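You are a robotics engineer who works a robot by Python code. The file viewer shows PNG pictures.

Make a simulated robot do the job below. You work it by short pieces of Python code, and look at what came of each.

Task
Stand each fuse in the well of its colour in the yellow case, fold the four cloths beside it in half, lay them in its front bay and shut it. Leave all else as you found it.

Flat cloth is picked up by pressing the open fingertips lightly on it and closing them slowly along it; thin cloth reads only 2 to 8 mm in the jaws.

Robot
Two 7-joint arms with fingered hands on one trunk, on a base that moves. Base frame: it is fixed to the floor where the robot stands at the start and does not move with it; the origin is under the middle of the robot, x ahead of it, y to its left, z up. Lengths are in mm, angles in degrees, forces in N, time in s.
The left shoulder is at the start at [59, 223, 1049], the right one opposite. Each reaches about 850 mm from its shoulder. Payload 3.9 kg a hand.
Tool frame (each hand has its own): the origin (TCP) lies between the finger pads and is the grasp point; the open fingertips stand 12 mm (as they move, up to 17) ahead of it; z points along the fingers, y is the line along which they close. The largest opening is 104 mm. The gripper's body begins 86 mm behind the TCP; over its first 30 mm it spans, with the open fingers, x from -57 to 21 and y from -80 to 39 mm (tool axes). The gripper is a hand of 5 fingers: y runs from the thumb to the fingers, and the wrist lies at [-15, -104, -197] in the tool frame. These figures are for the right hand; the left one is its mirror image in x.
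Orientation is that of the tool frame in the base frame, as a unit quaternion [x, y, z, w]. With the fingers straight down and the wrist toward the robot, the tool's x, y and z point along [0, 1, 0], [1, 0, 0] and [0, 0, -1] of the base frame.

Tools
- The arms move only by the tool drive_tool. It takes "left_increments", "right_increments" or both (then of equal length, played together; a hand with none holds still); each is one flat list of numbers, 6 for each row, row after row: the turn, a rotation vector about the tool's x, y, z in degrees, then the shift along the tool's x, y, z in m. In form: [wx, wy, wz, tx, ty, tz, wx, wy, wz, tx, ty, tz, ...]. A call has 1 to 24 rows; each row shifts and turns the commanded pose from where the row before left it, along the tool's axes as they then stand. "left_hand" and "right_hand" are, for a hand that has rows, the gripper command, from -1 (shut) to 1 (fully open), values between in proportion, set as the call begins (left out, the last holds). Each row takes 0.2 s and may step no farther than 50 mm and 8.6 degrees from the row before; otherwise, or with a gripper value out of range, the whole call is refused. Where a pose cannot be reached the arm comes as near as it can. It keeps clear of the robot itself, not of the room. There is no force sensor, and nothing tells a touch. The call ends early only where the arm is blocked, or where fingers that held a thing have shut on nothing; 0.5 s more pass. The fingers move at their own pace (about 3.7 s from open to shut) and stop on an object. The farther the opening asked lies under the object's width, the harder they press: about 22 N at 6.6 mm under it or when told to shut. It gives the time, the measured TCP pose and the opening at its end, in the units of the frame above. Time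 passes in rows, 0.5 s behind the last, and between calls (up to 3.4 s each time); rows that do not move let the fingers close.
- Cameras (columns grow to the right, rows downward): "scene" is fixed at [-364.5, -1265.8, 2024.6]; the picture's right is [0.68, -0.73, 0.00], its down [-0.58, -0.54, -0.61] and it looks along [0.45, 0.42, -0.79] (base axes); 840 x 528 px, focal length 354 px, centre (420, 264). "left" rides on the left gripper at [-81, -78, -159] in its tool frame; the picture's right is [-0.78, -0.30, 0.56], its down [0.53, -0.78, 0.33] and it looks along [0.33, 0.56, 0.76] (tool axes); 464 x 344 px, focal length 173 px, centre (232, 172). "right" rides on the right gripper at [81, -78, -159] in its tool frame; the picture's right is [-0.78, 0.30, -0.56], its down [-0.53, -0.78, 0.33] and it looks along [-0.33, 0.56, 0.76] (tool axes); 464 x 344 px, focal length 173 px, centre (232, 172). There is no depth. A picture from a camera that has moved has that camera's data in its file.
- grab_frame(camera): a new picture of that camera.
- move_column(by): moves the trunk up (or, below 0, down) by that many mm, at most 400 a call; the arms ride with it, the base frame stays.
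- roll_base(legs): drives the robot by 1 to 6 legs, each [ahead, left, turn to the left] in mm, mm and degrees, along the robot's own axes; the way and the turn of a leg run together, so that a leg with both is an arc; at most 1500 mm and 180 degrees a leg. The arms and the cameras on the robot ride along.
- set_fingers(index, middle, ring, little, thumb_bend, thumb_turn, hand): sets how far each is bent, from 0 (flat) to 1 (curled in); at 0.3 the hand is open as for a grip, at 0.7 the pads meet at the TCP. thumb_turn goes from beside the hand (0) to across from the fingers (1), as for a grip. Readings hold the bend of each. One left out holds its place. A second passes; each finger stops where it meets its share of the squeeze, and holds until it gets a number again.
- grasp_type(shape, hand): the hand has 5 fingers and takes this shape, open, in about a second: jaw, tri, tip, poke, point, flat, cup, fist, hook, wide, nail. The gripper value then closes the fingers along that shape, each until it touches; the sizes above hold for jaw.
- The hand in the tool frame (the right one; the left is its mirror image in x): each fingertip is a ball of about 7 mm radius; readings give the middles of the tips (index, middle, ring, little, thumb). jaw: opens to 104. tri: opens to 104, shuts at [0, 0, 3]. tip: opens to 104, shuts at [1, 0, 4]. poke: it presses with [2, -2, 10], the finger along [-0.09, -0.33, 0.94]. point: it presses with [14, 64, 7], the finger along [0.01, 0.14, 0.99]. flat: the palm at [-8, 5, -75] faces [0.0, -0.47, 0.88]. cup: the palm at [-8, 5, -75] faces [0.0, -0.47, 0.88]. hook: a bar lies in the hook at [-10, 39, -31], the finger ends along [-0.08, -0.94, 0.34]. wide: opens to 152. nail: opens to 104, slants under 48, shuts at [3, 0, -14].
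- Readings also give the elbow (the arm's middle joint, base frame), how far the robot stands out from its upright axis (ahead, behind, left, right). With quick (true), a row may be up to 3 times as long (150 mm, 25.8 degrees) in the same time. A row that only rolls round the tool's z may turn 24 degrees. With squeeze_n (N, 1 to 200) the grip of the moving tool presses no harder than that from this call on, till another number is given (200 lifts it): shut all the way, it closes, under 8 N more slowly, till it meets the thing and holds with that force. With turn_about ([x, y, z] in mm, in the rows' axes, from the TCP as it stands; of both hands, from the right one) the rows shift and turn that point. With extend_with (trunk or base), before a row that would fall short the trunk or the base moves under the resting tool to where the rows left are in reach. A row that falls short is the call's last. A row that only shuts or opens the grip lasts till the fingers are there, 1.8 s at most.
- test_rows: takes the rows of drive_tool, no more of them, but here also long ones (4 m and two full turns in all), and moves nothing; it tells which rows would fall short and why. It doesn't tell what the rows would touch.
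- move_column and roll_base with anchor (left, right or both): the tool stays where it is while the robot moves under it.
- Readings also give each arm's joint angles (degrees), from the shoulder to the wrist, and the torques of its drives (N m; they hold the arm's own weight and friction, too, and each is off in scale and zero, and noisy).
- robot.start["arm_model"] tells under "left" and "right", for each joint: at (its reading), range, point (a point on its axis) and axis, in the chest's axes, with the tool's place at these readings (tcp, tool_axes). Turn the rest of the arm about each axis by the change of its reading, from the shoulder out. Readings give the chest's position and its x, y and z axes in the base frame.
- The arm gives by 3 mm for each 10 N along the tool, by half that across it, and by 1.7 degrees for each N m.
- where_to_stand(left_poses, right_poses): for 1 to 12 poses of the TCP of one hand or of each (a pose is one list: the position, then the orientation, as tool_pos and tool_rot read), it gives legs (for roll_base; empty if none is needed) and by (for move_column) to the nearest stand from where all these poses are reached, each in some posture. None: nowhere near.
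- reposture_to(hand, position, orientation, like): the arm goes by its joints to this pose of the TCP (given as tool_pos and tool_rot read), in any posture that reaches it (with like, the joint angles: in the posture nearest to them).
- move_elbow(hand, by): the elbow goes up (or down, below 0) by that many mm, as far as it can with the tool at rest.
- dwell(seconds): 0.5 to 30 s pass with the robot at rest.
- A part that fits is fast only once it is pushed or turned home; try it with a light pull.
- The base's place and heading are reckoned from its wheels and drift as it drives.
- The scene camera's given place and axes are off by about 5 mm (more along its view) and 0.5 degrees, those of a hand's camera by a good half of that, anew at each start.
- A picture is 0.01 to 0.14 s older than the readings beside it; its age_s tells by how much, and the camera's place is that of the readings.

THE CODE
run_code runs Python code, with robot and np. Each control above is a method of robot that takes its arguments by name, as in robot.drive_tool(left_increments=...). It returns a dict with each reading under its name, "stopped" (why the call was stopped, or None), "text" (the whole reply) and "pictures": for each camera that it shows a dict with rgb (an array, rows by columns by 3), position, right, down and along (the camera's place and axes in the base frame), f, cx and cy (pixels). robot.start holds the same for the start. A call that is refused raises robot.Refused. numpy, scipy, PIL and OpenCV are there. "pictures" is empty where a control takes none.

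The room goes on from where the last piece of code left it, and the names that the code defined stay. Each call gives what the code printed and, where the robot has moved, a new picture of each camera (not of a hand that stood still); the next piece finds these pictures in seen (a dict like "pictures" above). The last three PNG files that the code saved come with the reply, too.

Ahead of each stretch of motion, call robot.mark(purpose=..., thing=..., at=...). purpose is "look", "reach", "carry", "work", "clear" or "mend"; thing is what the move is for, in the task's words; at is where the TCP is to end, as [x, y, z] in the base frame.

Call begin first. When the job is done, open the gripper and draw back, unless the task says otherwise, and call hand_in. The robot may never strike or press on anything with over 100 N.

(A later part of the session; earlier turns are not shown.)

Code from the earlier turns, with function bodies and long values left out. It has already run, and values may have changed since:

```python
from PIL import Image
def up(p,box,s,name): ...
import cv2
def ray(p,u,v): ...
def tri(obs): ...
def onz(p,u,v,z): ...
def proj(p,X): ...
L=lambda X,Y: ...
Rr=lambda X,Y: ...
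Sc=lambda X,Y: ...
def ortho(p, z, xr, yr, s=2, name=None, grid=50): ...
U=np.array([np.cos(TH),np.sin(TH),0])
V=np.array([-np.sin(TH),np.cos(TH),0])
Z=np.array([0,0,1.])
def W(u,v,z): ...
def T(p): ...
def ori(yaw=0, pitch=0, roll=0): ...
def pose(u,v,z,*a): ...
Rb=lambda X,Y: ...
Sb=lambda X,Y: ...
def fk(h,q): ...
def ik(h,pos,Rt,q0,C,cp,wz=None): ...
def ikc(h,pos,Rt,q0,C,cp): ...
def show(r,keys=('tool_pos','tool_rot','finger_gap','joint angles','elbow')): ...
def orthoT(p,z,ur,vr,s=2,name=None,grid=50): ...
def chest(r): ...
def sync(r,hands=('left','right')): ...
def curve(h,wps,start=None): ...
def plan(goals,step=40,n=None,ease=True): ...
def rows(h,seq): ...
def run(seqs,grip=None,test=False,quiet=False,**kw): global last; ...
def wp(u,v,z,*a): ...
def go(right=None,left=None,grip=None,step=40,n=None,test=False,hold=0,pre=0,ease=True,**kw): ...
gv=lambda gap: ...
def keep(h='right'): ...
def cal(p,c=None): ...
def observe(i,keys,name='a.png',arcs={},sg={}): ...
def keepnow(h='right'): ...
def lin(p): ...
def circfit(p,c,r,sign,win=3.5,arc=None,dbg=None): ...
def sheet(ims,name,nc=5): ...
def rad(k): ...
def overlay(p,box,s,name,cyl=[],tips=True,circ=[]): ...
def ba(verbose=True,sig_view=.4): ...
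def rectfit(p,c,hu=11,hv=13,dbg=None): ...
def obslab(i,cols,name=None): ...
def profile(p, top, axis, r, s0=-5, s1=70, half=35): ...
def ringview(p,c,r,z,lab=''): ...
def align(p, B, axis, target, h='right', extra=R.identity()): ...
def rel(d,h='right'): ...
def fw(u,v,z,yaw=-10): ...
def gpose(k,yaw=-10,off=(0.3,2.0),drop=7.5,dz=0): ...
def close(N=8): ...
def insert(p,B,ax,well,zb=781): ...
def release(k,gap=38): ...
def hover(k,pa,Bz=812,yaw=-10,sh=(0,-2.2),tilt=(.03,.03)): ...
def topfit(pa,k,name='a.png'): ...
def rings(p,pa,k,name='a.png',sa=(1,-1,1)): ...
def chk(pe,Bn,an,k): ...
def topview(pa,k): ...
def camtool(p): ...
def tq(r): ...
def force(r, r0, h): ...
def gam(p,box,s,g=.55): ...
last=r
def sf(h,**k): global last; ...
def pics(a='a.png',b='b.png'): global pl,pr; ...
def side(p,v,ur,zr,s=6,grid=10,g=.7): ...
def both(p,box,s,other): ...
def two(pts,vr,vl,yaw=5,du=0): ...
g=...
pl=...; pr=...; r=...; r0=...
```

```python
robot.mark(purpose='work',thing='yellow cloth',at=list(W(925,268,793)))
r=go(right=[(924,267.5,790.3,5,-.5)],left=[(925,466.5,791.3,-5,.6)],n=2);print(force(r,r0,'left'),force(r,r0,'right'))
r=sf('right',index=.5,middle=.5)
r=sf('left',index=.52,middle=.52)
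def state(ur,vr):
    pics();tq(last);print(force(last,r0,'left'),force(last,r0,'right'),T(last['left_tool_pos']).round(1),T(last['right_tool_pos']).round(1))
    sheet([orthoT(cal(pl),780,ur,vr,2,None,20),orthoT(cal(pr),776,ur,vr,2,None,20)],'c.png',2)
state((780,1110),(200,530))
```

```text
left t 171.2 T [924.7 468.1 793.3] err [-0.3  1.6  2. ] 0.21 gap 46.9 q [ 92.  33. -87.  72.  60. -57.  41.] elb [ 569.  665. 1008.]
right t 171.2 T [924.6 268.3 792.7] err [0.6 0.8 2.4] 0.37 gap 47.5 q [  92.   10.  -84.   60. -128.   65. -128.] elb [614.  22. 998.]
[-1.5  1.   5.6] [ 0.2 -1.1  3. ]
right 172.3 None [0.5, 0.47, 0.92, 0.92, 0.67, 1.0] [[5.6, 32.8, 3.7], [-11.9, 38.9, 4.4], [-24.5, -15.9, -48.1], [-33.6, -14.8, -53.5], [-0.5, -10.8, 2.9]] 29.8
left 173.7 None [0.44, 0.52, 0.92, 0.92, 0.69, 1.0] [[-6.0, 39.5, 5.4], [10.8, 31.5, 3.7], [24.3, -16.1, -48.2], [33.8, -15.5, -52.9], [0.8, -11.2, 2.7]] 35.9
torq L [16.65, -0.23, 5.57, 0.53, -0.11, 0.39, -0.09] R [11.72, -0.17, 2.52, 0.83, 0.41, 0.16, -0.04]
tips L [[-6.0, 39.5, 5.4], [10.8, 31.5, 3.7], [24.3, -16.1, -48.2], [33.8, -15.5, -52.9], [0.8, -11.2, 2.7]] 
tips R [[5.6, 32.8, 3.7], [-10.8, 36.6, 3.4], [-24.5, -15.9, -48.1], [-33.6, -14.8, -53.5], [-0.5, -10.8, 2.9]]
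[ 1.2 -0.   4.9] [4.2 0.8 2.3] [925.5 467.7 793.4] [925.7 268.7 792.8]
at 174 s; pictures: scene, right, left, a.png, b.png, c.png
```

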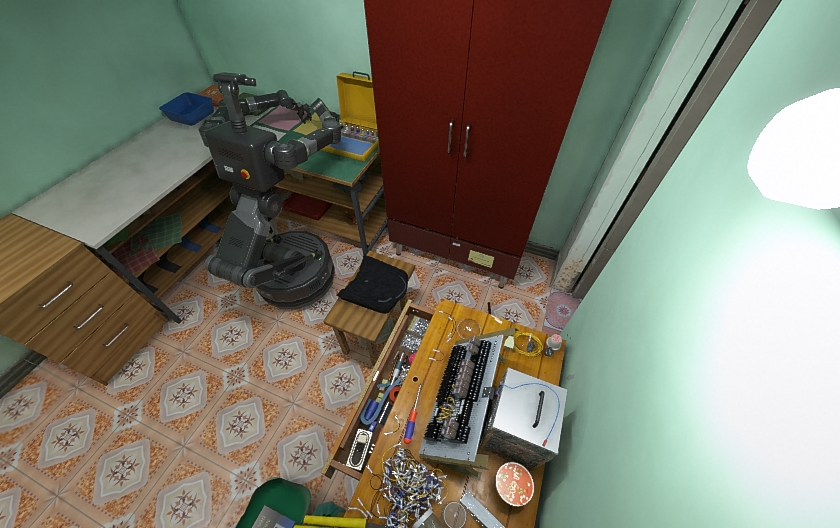

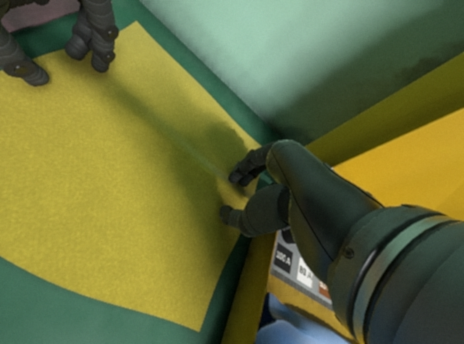

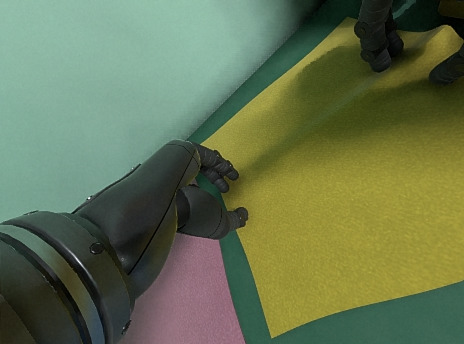

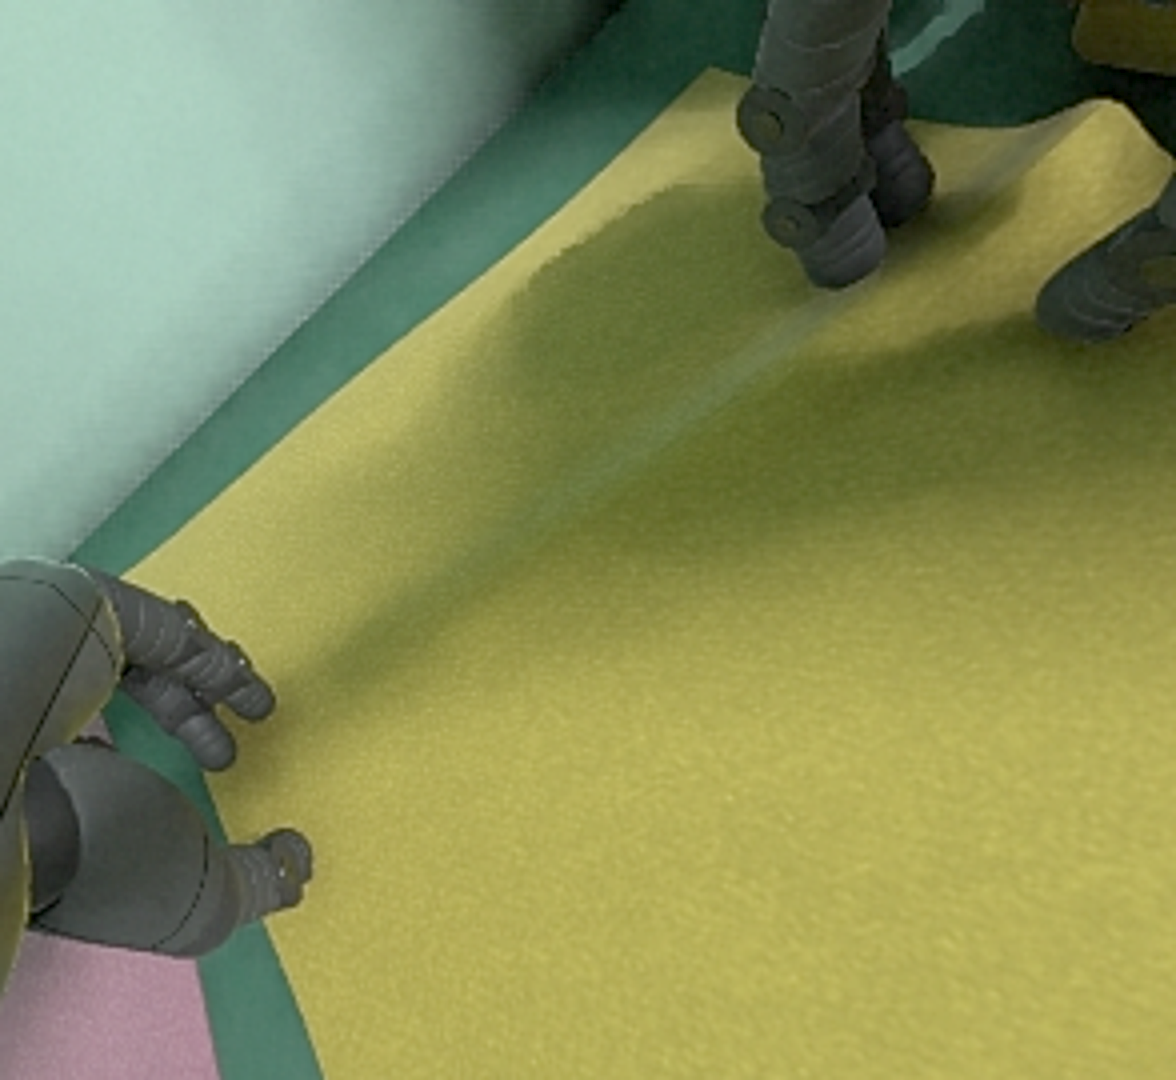

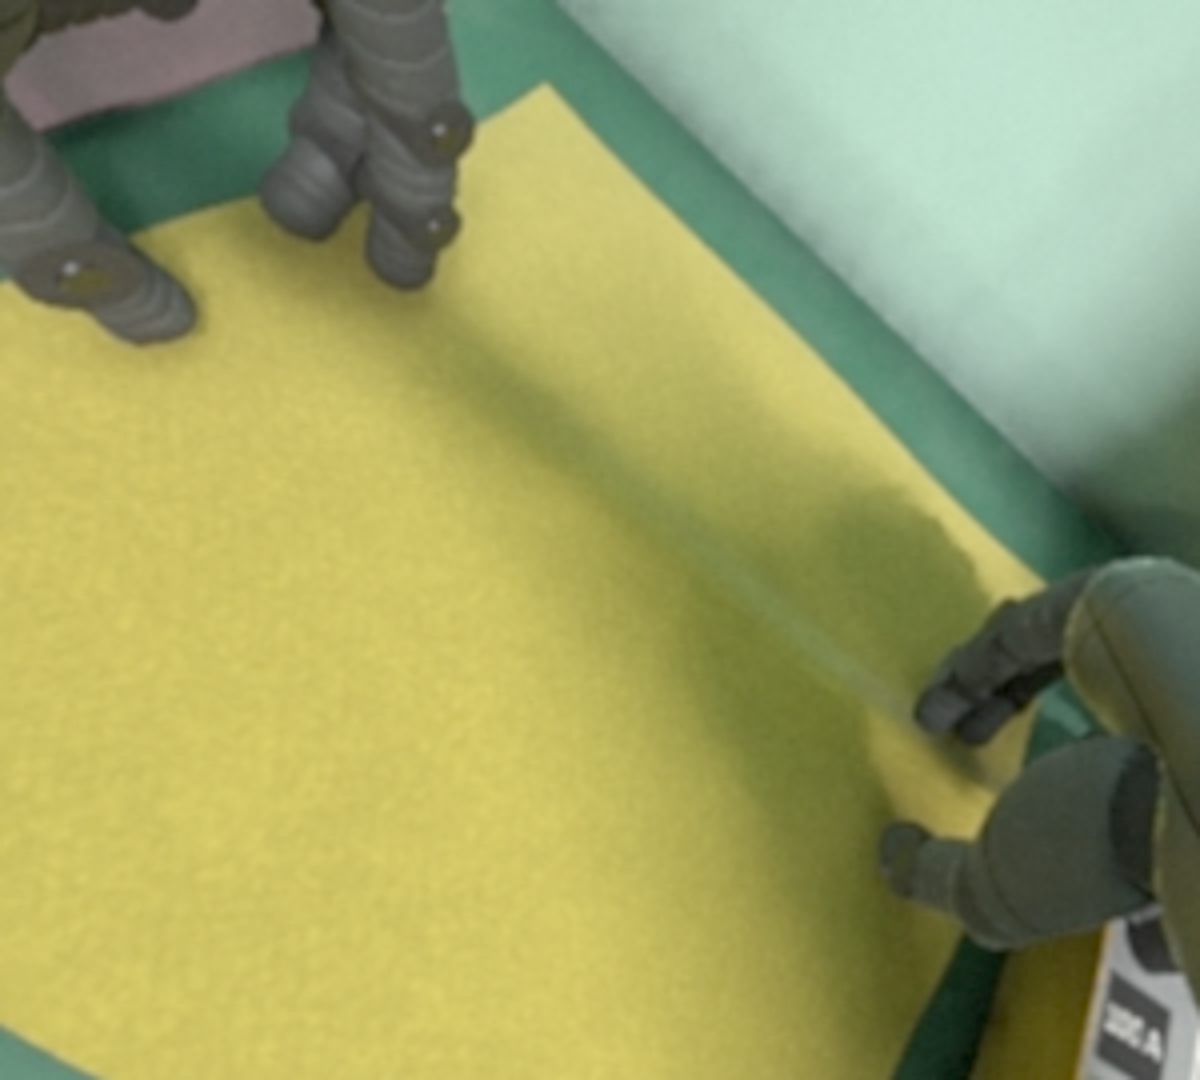

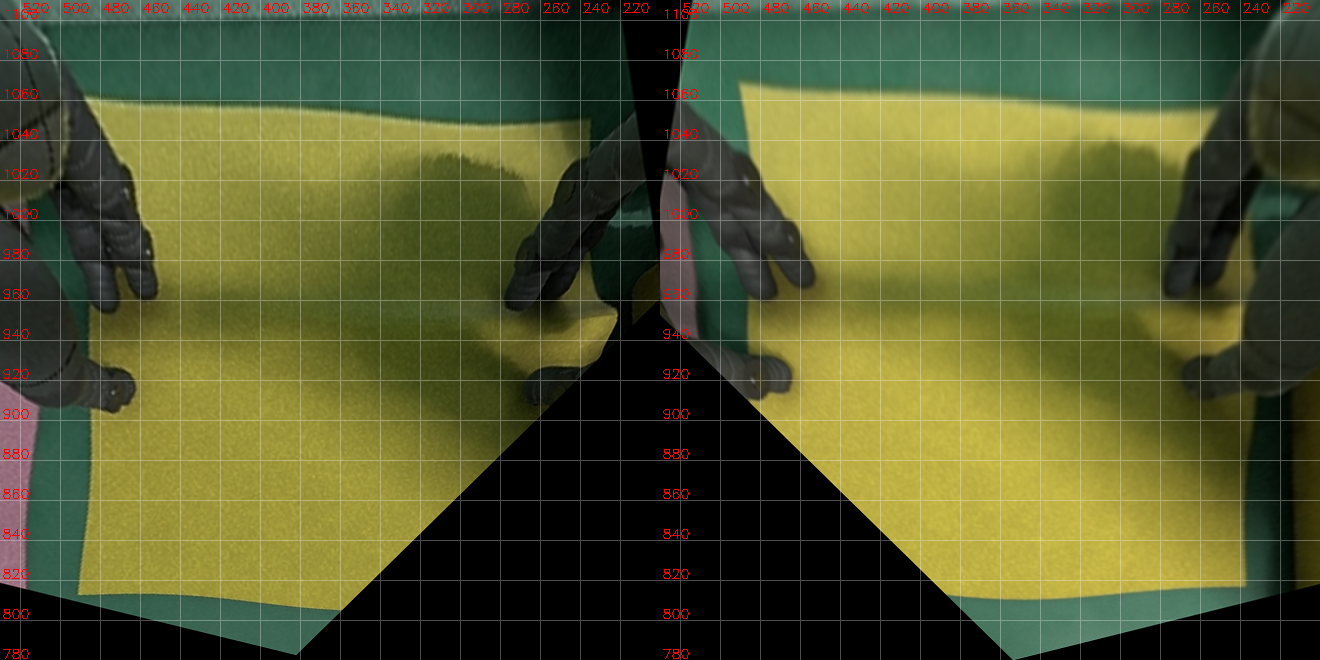

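```python
r=sf('left',index=.58,middle=.56)
state((780,1110),(200,530))
```

```text
left 174.7 None [0.55, 0.56, 0.92, 0.92, 0.68, 1.0] [[-5.8, 26.8, 5.2], [11.0, 26.8, 4.3], [24.3, -16.1, -48.2], [33.8, -15.5, -52.9], [0.1, -11.3, 2.5]] 22.1
torq L [17.02, -0.44, 5.5, 0.43, -0.1, 0.35, -0.12] R [11.8, -0.54, 2.94, 0.35, 0.4, 0.15, -0.07]
tips L [[-5.8, 26.8, 5.2], [11.0, 26.8, 4.3], [24.3, -16.1, -48.2], [33.8, -15.5, -52.9], [0.1, -11.3, 2.5]] 
tips R [[5.6, 32.8, 3.7], [-10.8, 36.6, 3.4], [-24.5, -15.9, -48.1], [-33.6, -14.8, -53.5], [-0.5, -10.8, 2.9]]
[0.8 0.1 4.7] [ 2.5 -0.1  2.7] [925.6 467.6 793.3] [925.6 268.7 792.8]
at 175 s; pictures: scene, left, a.png, b.png, c.png
```

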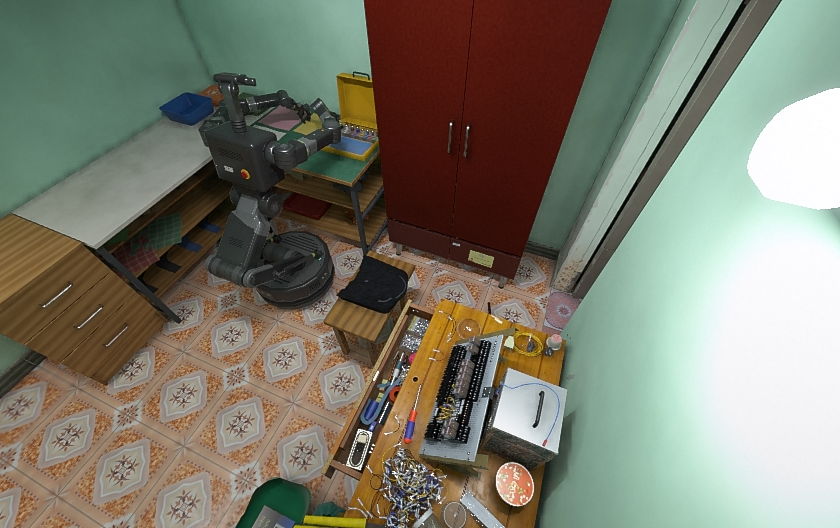

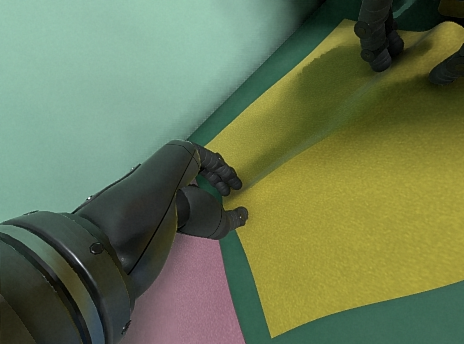

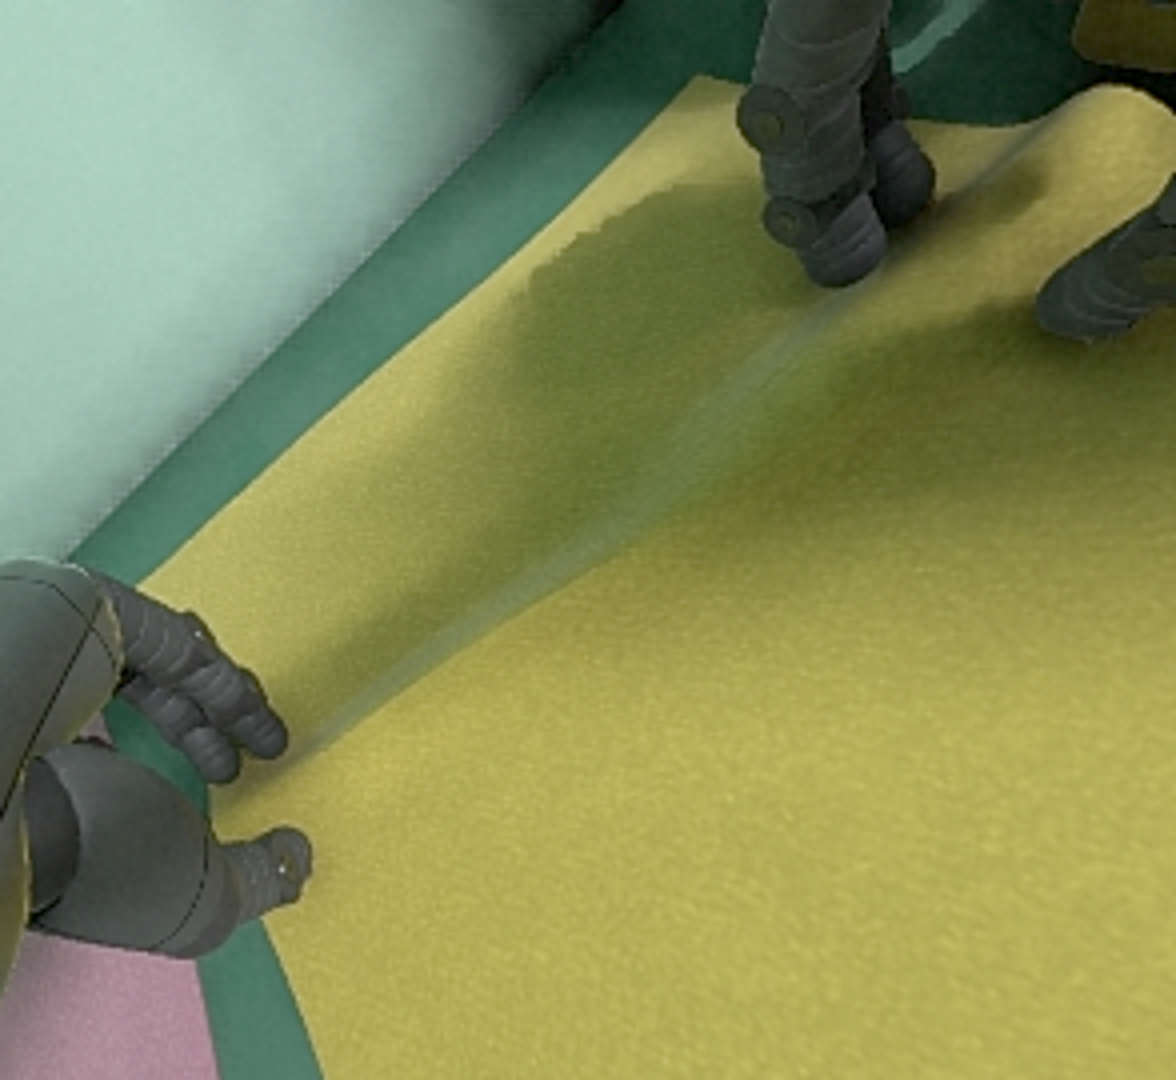

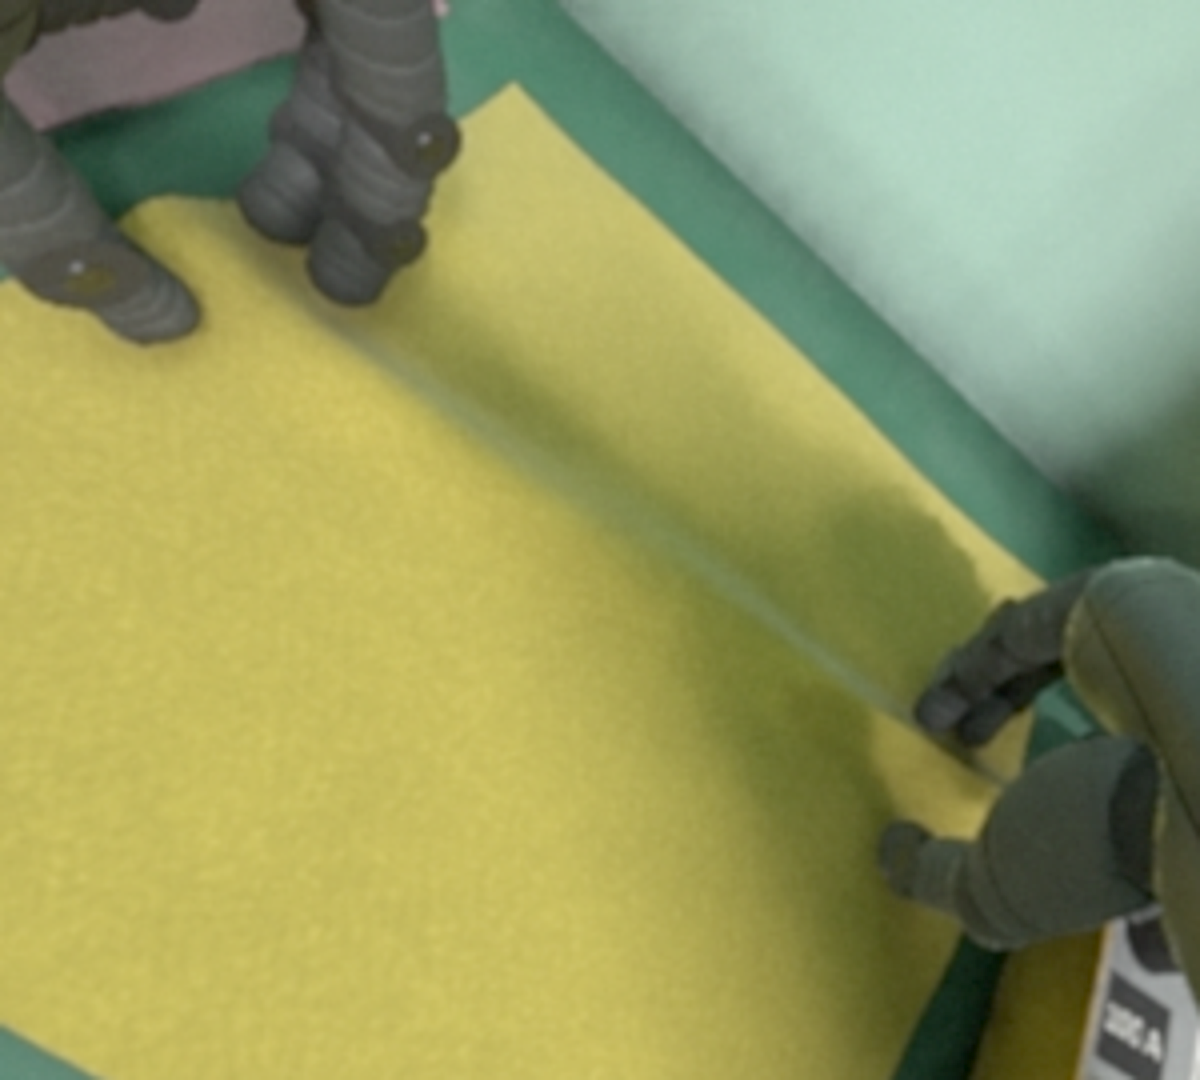

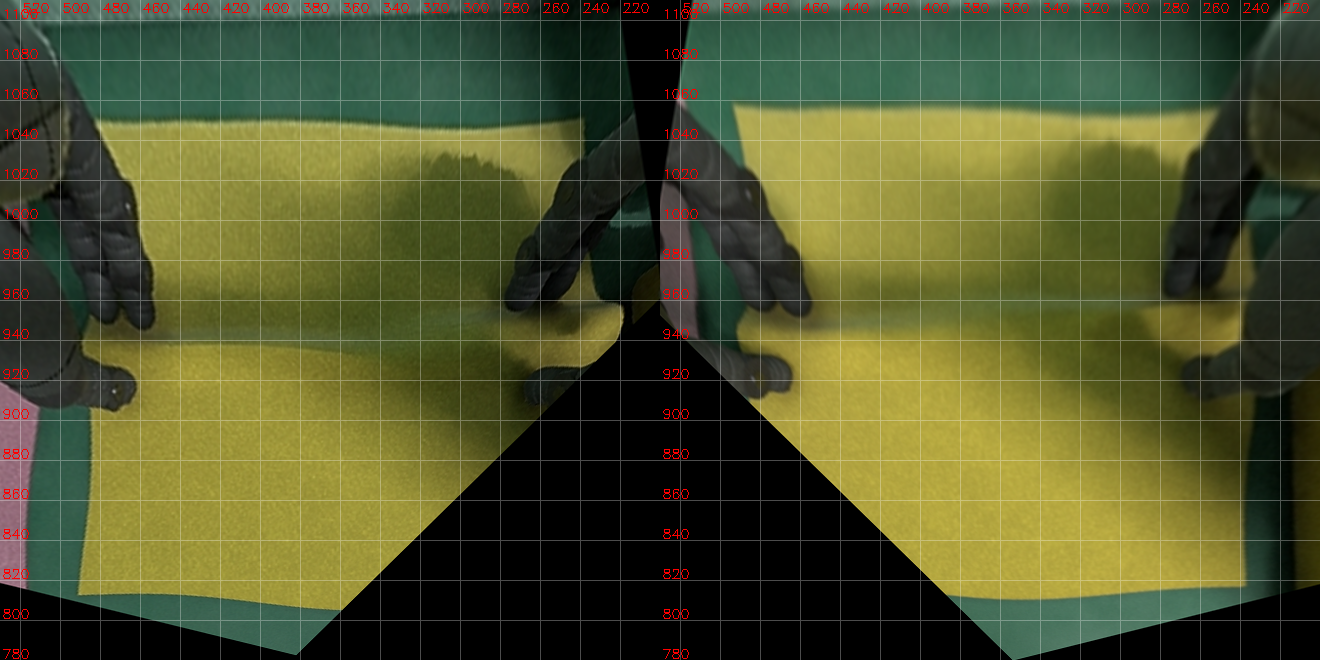

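```python
r=sf('right',index=.62,middle=.62)
r=sf('left',index=.72,middle=.72)
r=sf('right',index=.72,middle=.72)
state((780,1110),(200,530))
```

```text
right 176.4 None [0.62, 0.54, 0.92, 0.92, 0.67, 1.0] [[5.8, 18.2, 5.2], [-11.0, 26.0, 6.2], [-24.5, -15.9, -48.1], [-33.6, -14.8, -53.5], [-0.5, -10.8, 2.9]] 13.3
left 177.8 None [0.71, 0.71, 0.92, 0.92, 0.68, 1.0] [[-5.5, 4.6, 3.3], [11.5, 5.1, 1.8], [24.3, -16.1, -48.2], [33.8, -15.5, -52.9], [0.4, -10.1, 2.3]] 1.1
right 178.7 None [0.71, 0.72, 0.92, 0.92, 0.67, 1.0] [[6.0, 4.6, 3.1], [-10.0, 4.3, 1.2], [-24.5, -15.9, -48.1], [-33.6, -14.8, -53.5], [0.0, -10.3, 2.0]] 1.3
torq L [16.69, 0.42, 5.43, 0.41, -0.15, 0.16, -0.11] R [12.41, -0.87, 2.87, 0.07, 0.08, 0.09, -0.2]
tips L [[-4.8, 3.9, 3.2], [11.5, 5.1, 1.8], [24.3, -16.1, -48.2], [33.8, -15.5, -52.9], [-0.6, -11.6, 3.4]] 
tips R [[6.0, 4.6, 3.1], [-10.0, 4.3, 1.2], [-24.5, -15.9, -48.1], [-33.6, -14.8, -53.5], [0.0, -10.3, 2.0]]
[ 2.4 -1.   4.4] [ 0.9 -0.7  2.7] [925.8 467.1 793.1] [925.1 268.4 792.1]
at 179 s; pictures: scene, right, left, a.png, b.png, c.png
```

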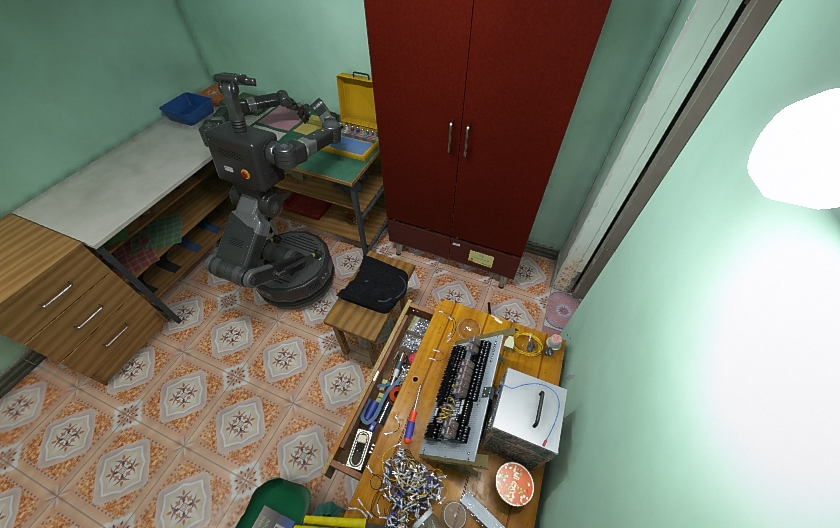

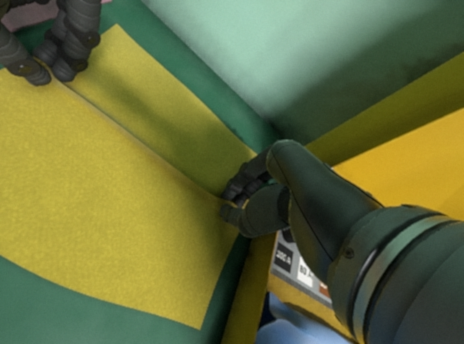

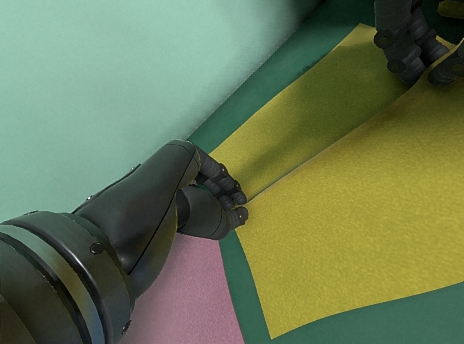

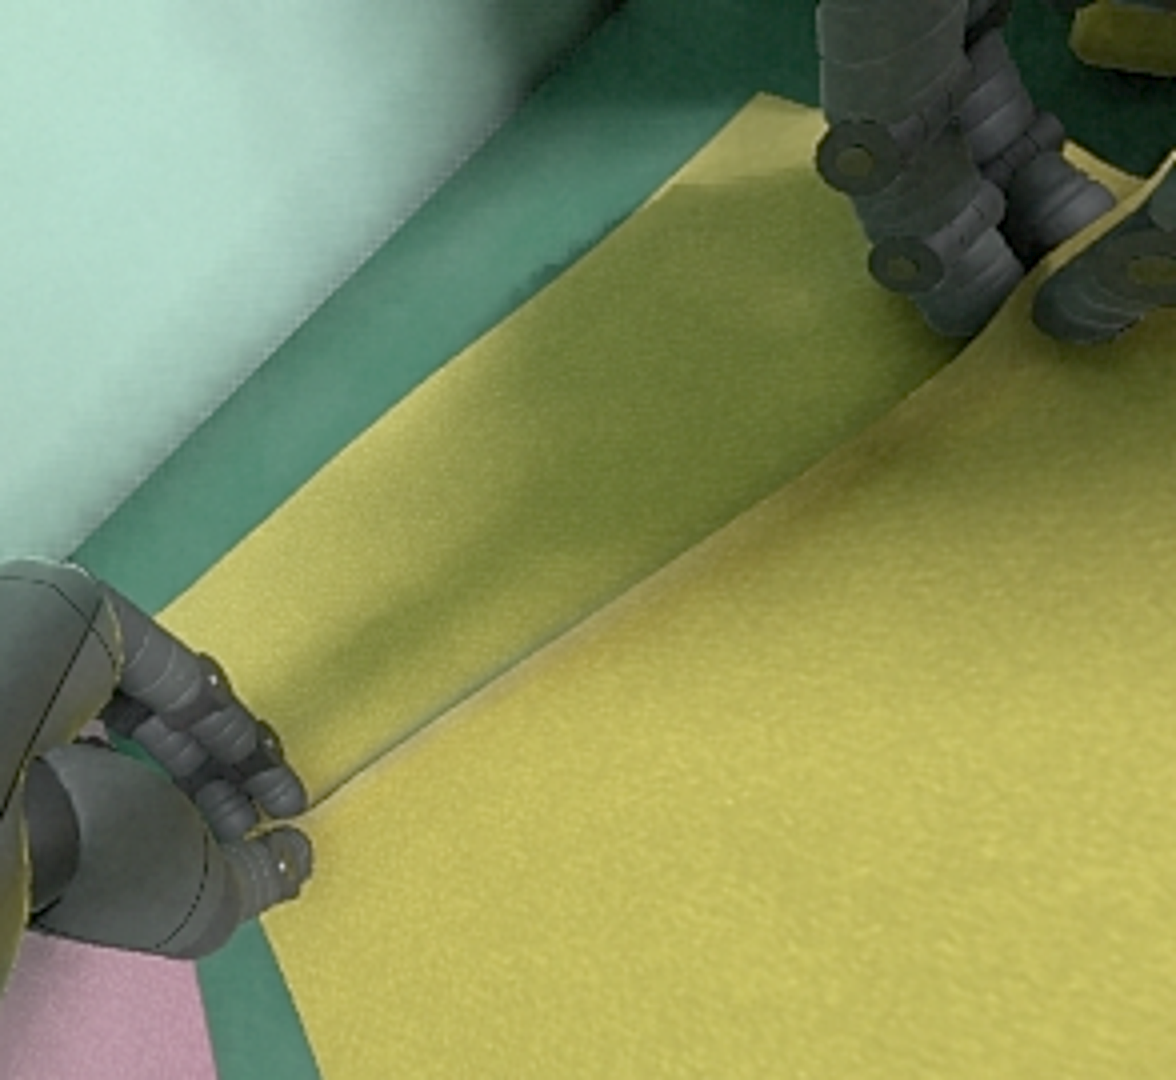

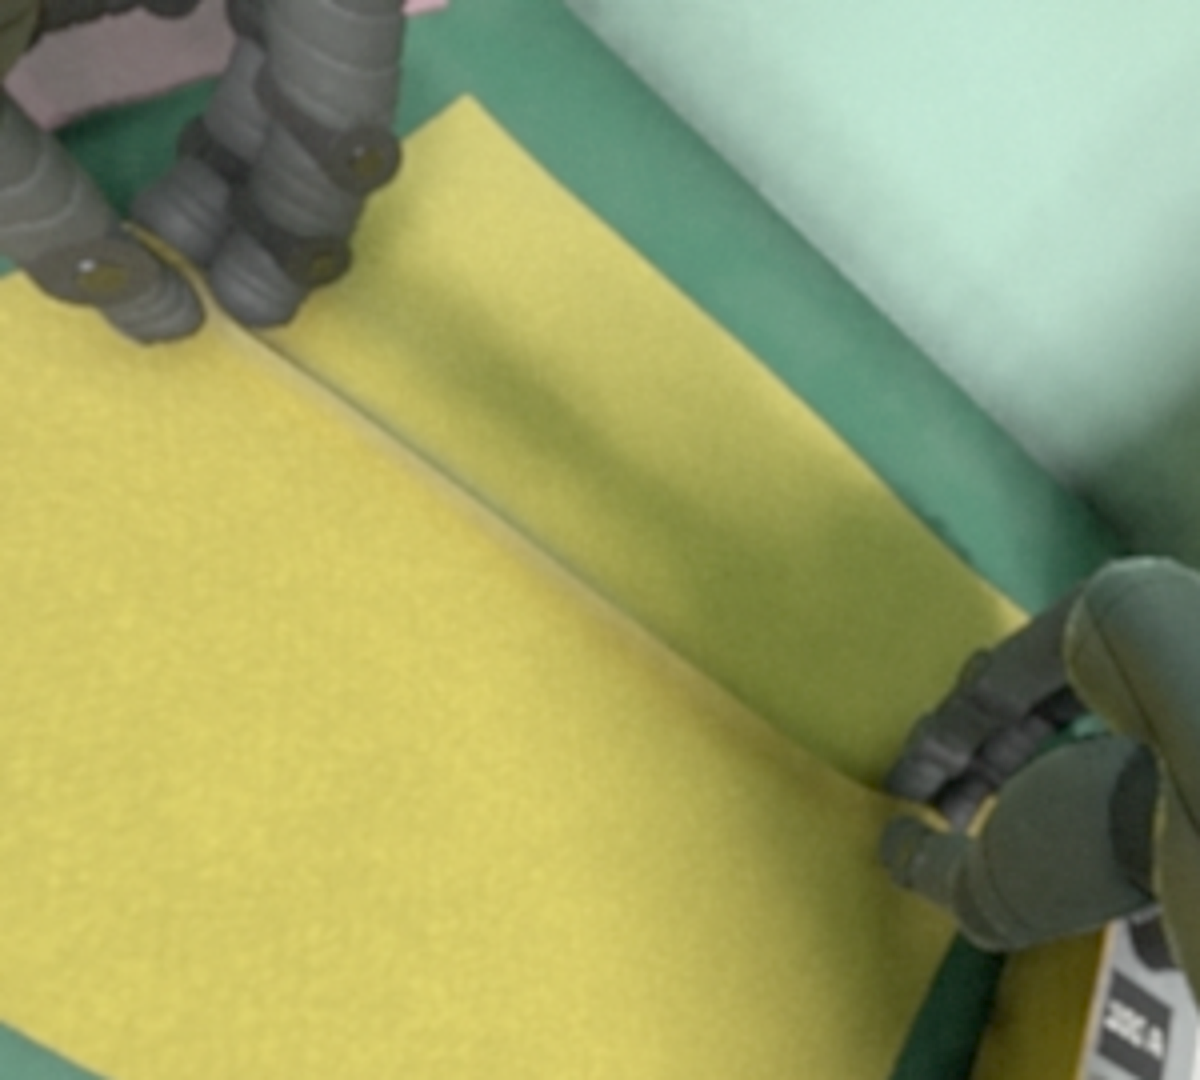

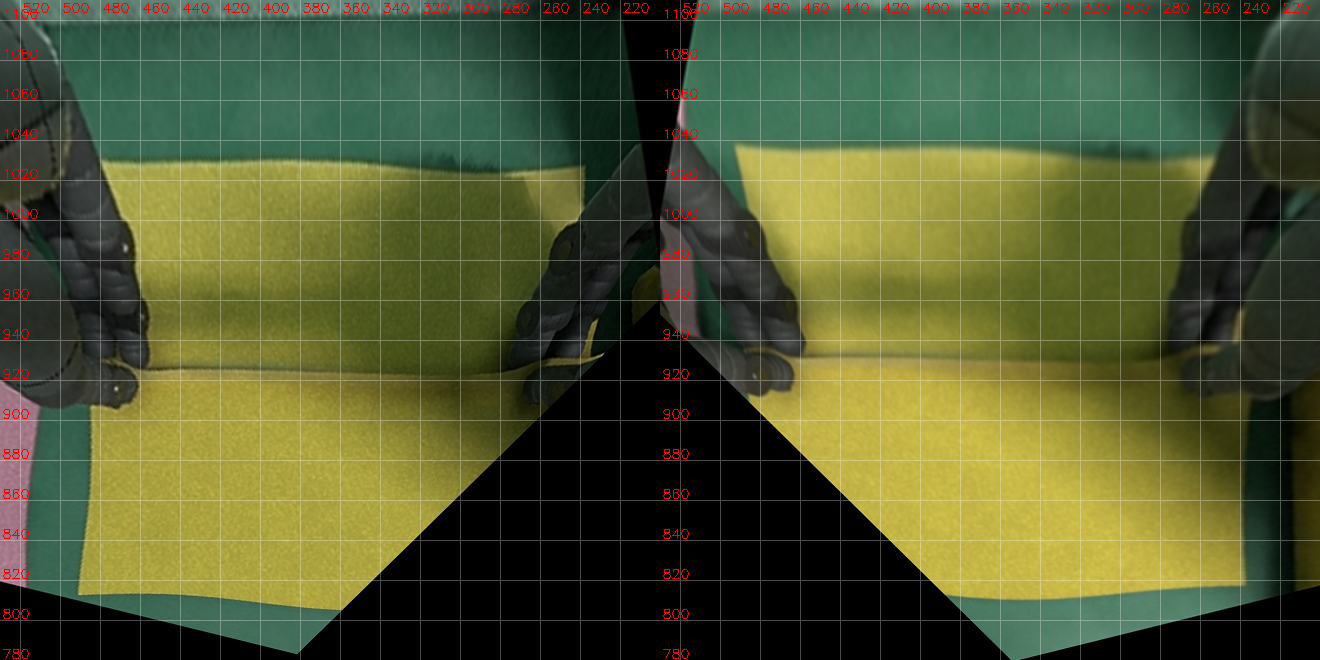

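```python
r=sf('right',thumb_bend=.73,index=.73,middle=.73)
r=sf('left',thumb_bend=.73,index=.73,middle=.73)
robot.mark(purpose='carry',thing='yellow cloth',at=list(W(853,-30,812)))
def two2(pts,dv=199,yaw=5):
    return dict(right=[(u+du,v,z,yaw,p) for u,v,z,p,du in pts],left=[(u,v+dv,z+1.5,-yaw,p) for u,v,z,p,du in pts])
g=two2([(920,268,850,0,0),(880,262,920,0,0),(760,150,950,0,0),(680,0,945,0,1),(672,-30,925,0,3)])
r=go(**g,step=32,test=True)
if 'every row' in r['text']:
    r=go(**g,step=32);tq(r);pr=keepnow('right');pl=keepnow('left')
    Image.fromarray(gam(pl,(170,0,464,344),3,.8)).save('a.png');Image.fromarray(gam(pr,(0,0,300,344),3,.8)).save('b.png')
```

```text
right 179.8 None [0.71, 0.72, 0.92, 0.92, 0.69, 1.0] [[5.6, 6.2, 1.7], [-11.2, 4.0, 1.5], [-24.5, -15.9, -48.1], [-33.6, -14.8, -53.5], [-0.4, -8.7, 3.1]] 0.8
left 180.7 None [0.71, 0.72, 0.92, 0.92, 0.7, 1.0] [[-7.0, 4.5, 1.5], [10.6, 3.0, 0.3], [24.3, -16.1, -48.2], [33.8, -15.5, -52.9], [0.3, -8.4, 2.7]] 0.4
18 rows: every row is in reach
left fingertips at the last pose, as now bent (base frame): [[587.0, 375.0, 922.0], [580.0, 391.0, 924.0], [559.0, 399.0, 972.0], [557.0, 409.0, 977.0], [572.0, 377.0, 921.0]]
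right fingertips at the last pose, as now bent (base frame): [[651.0, 200.0, 922.0], [656.0, 183.0, 923.0], [643.0, 163.0, 972.0], [648.0, 155.0, 977.0], [641.0, 189.0, 921.0]]
left t 185.6 T [672.  170.  924.3] err [-0.   1.  -2.2] 0.21 gap 0.4 q [111.   2. -85. 103.  65. -96.  94.] elb [ 609.  496. 1107.]
right t 185.6 T [675.4 -29.8 924.7] err [ 0.4  0.2 -0.3] 0.31 gap 0.0 q [  97.   80.  -70.  128. -105.   77. -135.] elb [ 367. -263. 1047.]
torq L [15.59, 0.73, 7.16, -1.15, -0.72, -0.15, -0.08] R [6.36, 0.4, 4.58, -1.76, -0.74, -0.25, -0.06]
tips L [[-7.0, 4.5, 1.5], [10.4, 1.4, 0.4], [24.3, -16.1, -48.2], [33.8, -15.5, -52.9], [0.3, -8.4, 2.7]] 
tips R [[6.4, 5.4, 1.0], [-10.0, 4.2, -0.5], [-24.5, -15.9, -48.1], [-33.6, -14.8, -53.5], [-0.4, -8.7, 3.1]]
at 186 s; pictures: scene, right, left, a.png, b.png
```

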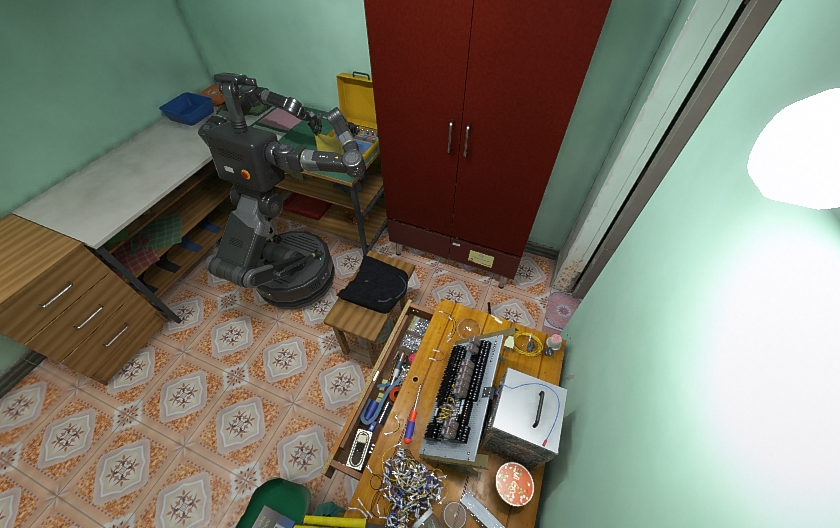

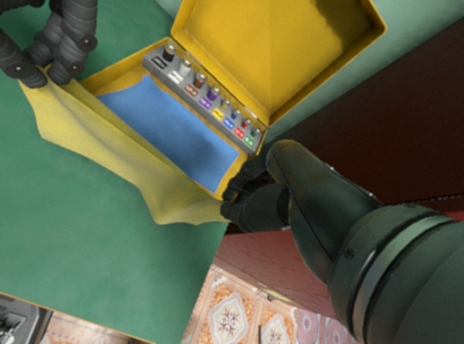

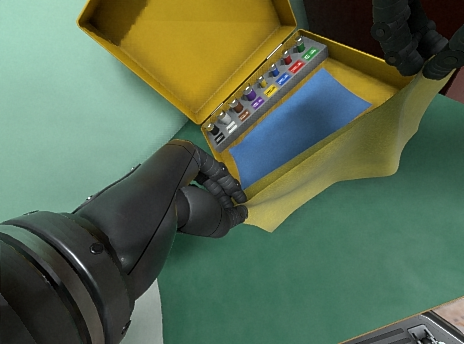

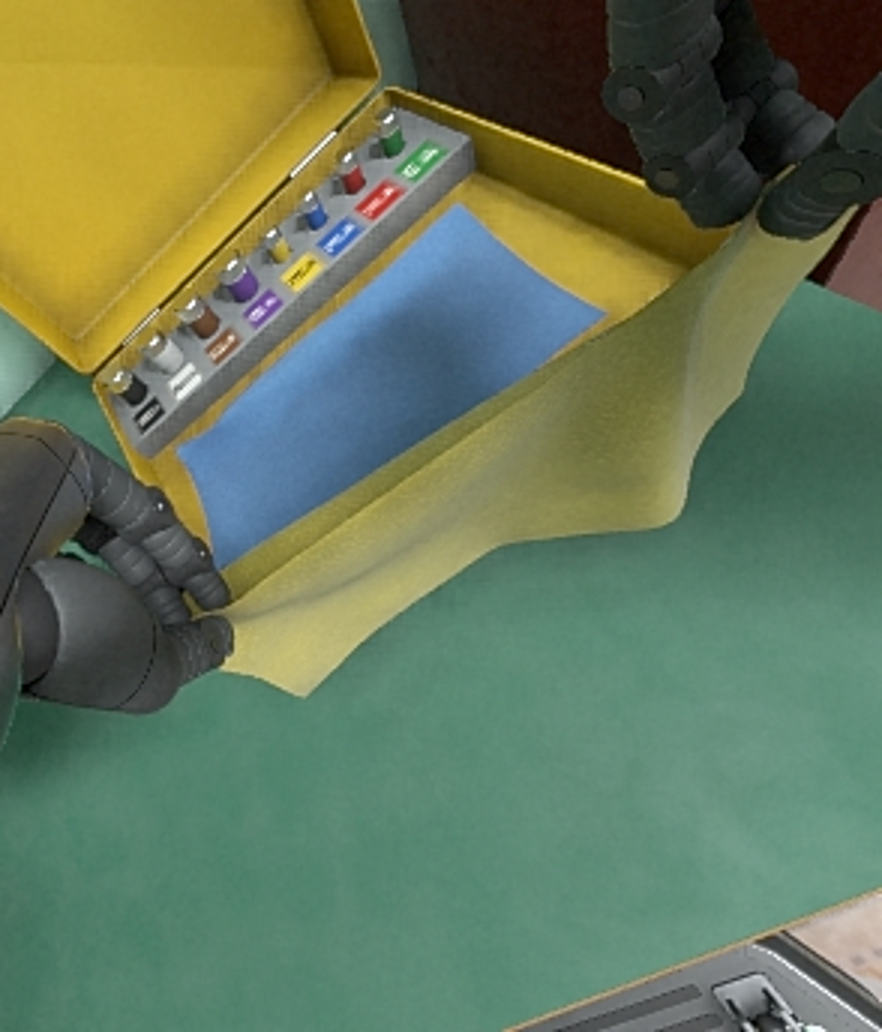

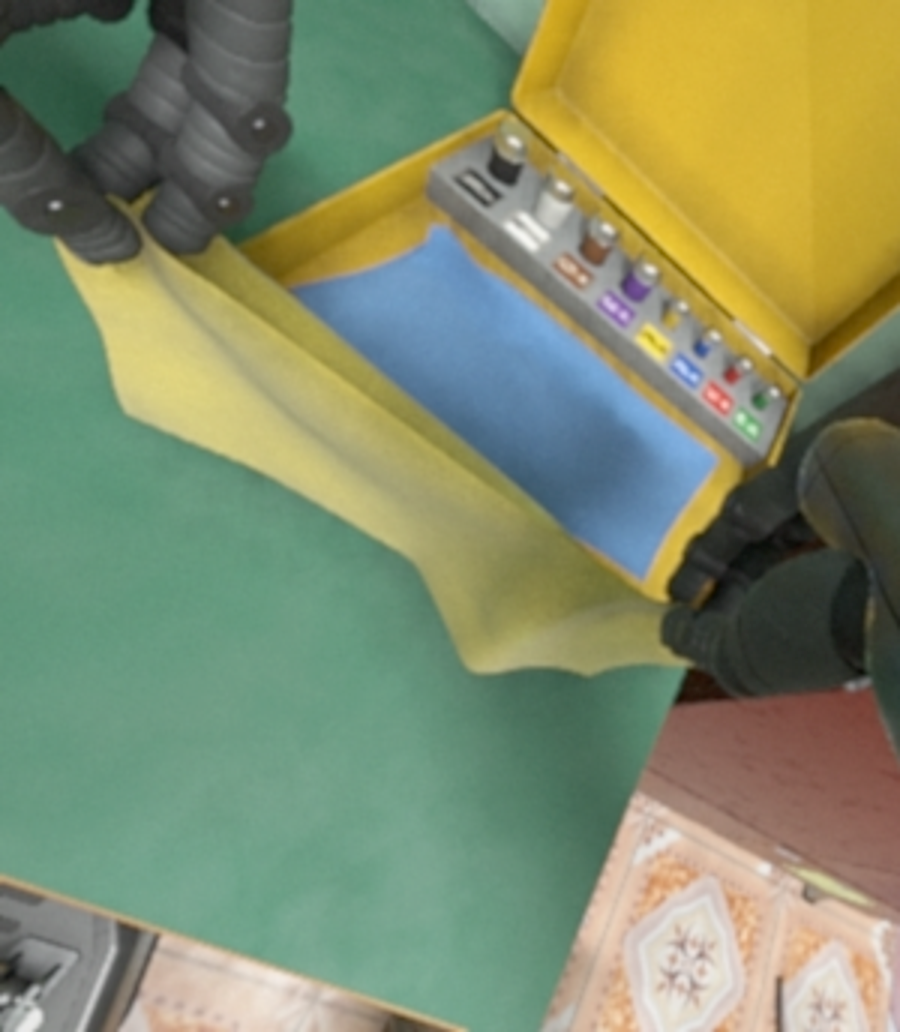

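```python
A_=lambda X,Y:(cal(pl),170+X/3,Y/3);B_=lambda X,Y:(cal(pr),X/3,Y/3)
for k,o in {'NL':[A_(305,696),B_(125,411)],'kink':[A_(500,546),B_(412,558)],'flare':[A_(680,520),B_(472,671)],'NR':[A_(742,395),B_(590,675)]}.items():
    x,e=tri(o);print(k,T(x).round(0),e)
def front(p,u,vr,zr,s=3,grid=20,g=.8):
    q=cal(p);vs=vr[1]-(np.arange(int((vr[1]-vr[0])*s))+.5)/s;zs=zr[1]-(np.arange(int((zr[1]-zr[0])*s))+.5)/s
    Zz,Vv=np.meshgrid(zs,vs,indexing='ij');X=u*U+Vv[...,None]*V+Zz[...,None]*Z
    uv=proj(q,X).astype(np.float32)-.5;im=cv2.remap(p['rgb'],uv[...,0],uv[...,1],cv2.INTER_CUBIC);return (255*(im/255.)**g).astype(np.uint8)
ps=robot.grab_frame(camera='scene')['pictures']['scene'];Image.fromarray(gam(ps,(290,105,390,185),11,.8)).save('c.png')
```

```text
NL [658. 185. 805.] [2.0, 2.0]
kink [668.  63. 812.] [2.5, 2.5]
flare [636.  11. 826.] [2.6, 2.6]
NR [666. -42. 816.] [2.4, 2.4]
at 186 s; pictures: c.png
```

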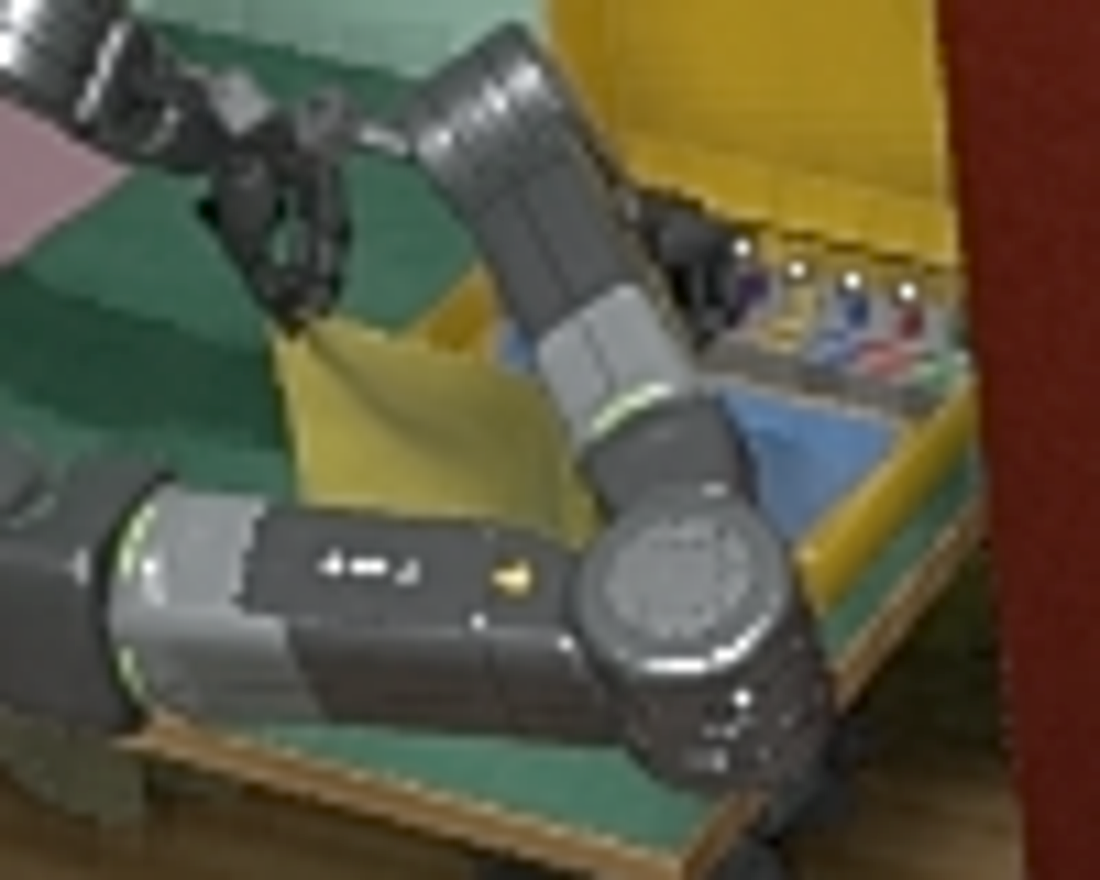

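```python
def bayview():
    global pr,pl
    pr=keepnow('right');pl=keepnow('left')
    Image.fromarray(gam(pl,(170,0,464,344),3,.8)).save('a.png');Image.fromarray(gam(pr,(0,0,300,344),3,.8)).save('b.png')
    sheet([orthoT(cal(pl),792,(690,960),(-110,240),2,None,20),orthoT(cal(pr),788,(690,960),(-110,240),2,None,20)],'c.png',2)
g=two2([(712,-31,893,0,3),(762,-31,858,0,3),(812,-31,829,-3,3),(848,-31,812,-6,3)],dv=201)
r=go(**g,step=22);tq(r);bayview()
```

```text
left t 188.4 T [847.7 171.6 810.9] err [-0.3  1.6 -2.6] 0.39 gap 0.4 q [ 99.  -5. -92.  59.  62. -72.  64.] elb [ 612.  458. 1034.]
right t 188.4 T [851.1 -30.  812. ] err [0.1 1.  0. ] 0.21 gap 0.1 q [  90.   54.  -78.   86. -111.   65. -150.] elb [ 500. -194. 1009.]
torq L [19.46, 0.63, 5.53, -0.18, -0.83, 0.14, -0.05] R [11.3, 3.08, 4.78, -0.24, -0.77, -0.26, -0.09]
tips L [[-7.0, 4.5, 1.5], [10.4, 1.4, 0.4], [24.3, -16.1, -48.2], [33.8, -15.5, -52.9], [0.3, -8.4, 2.7]] 
tips R [[6.4, 5.4, 1.0], [-11.0, 3.1, 0.5], [-24.5, -15.9, -48.1], [-33.6, -14.8, -53.5], [-0.6, -9.0, 3.0]]
at 188 s; pictures: scene, right, left, a.png, b.png, c.png
```

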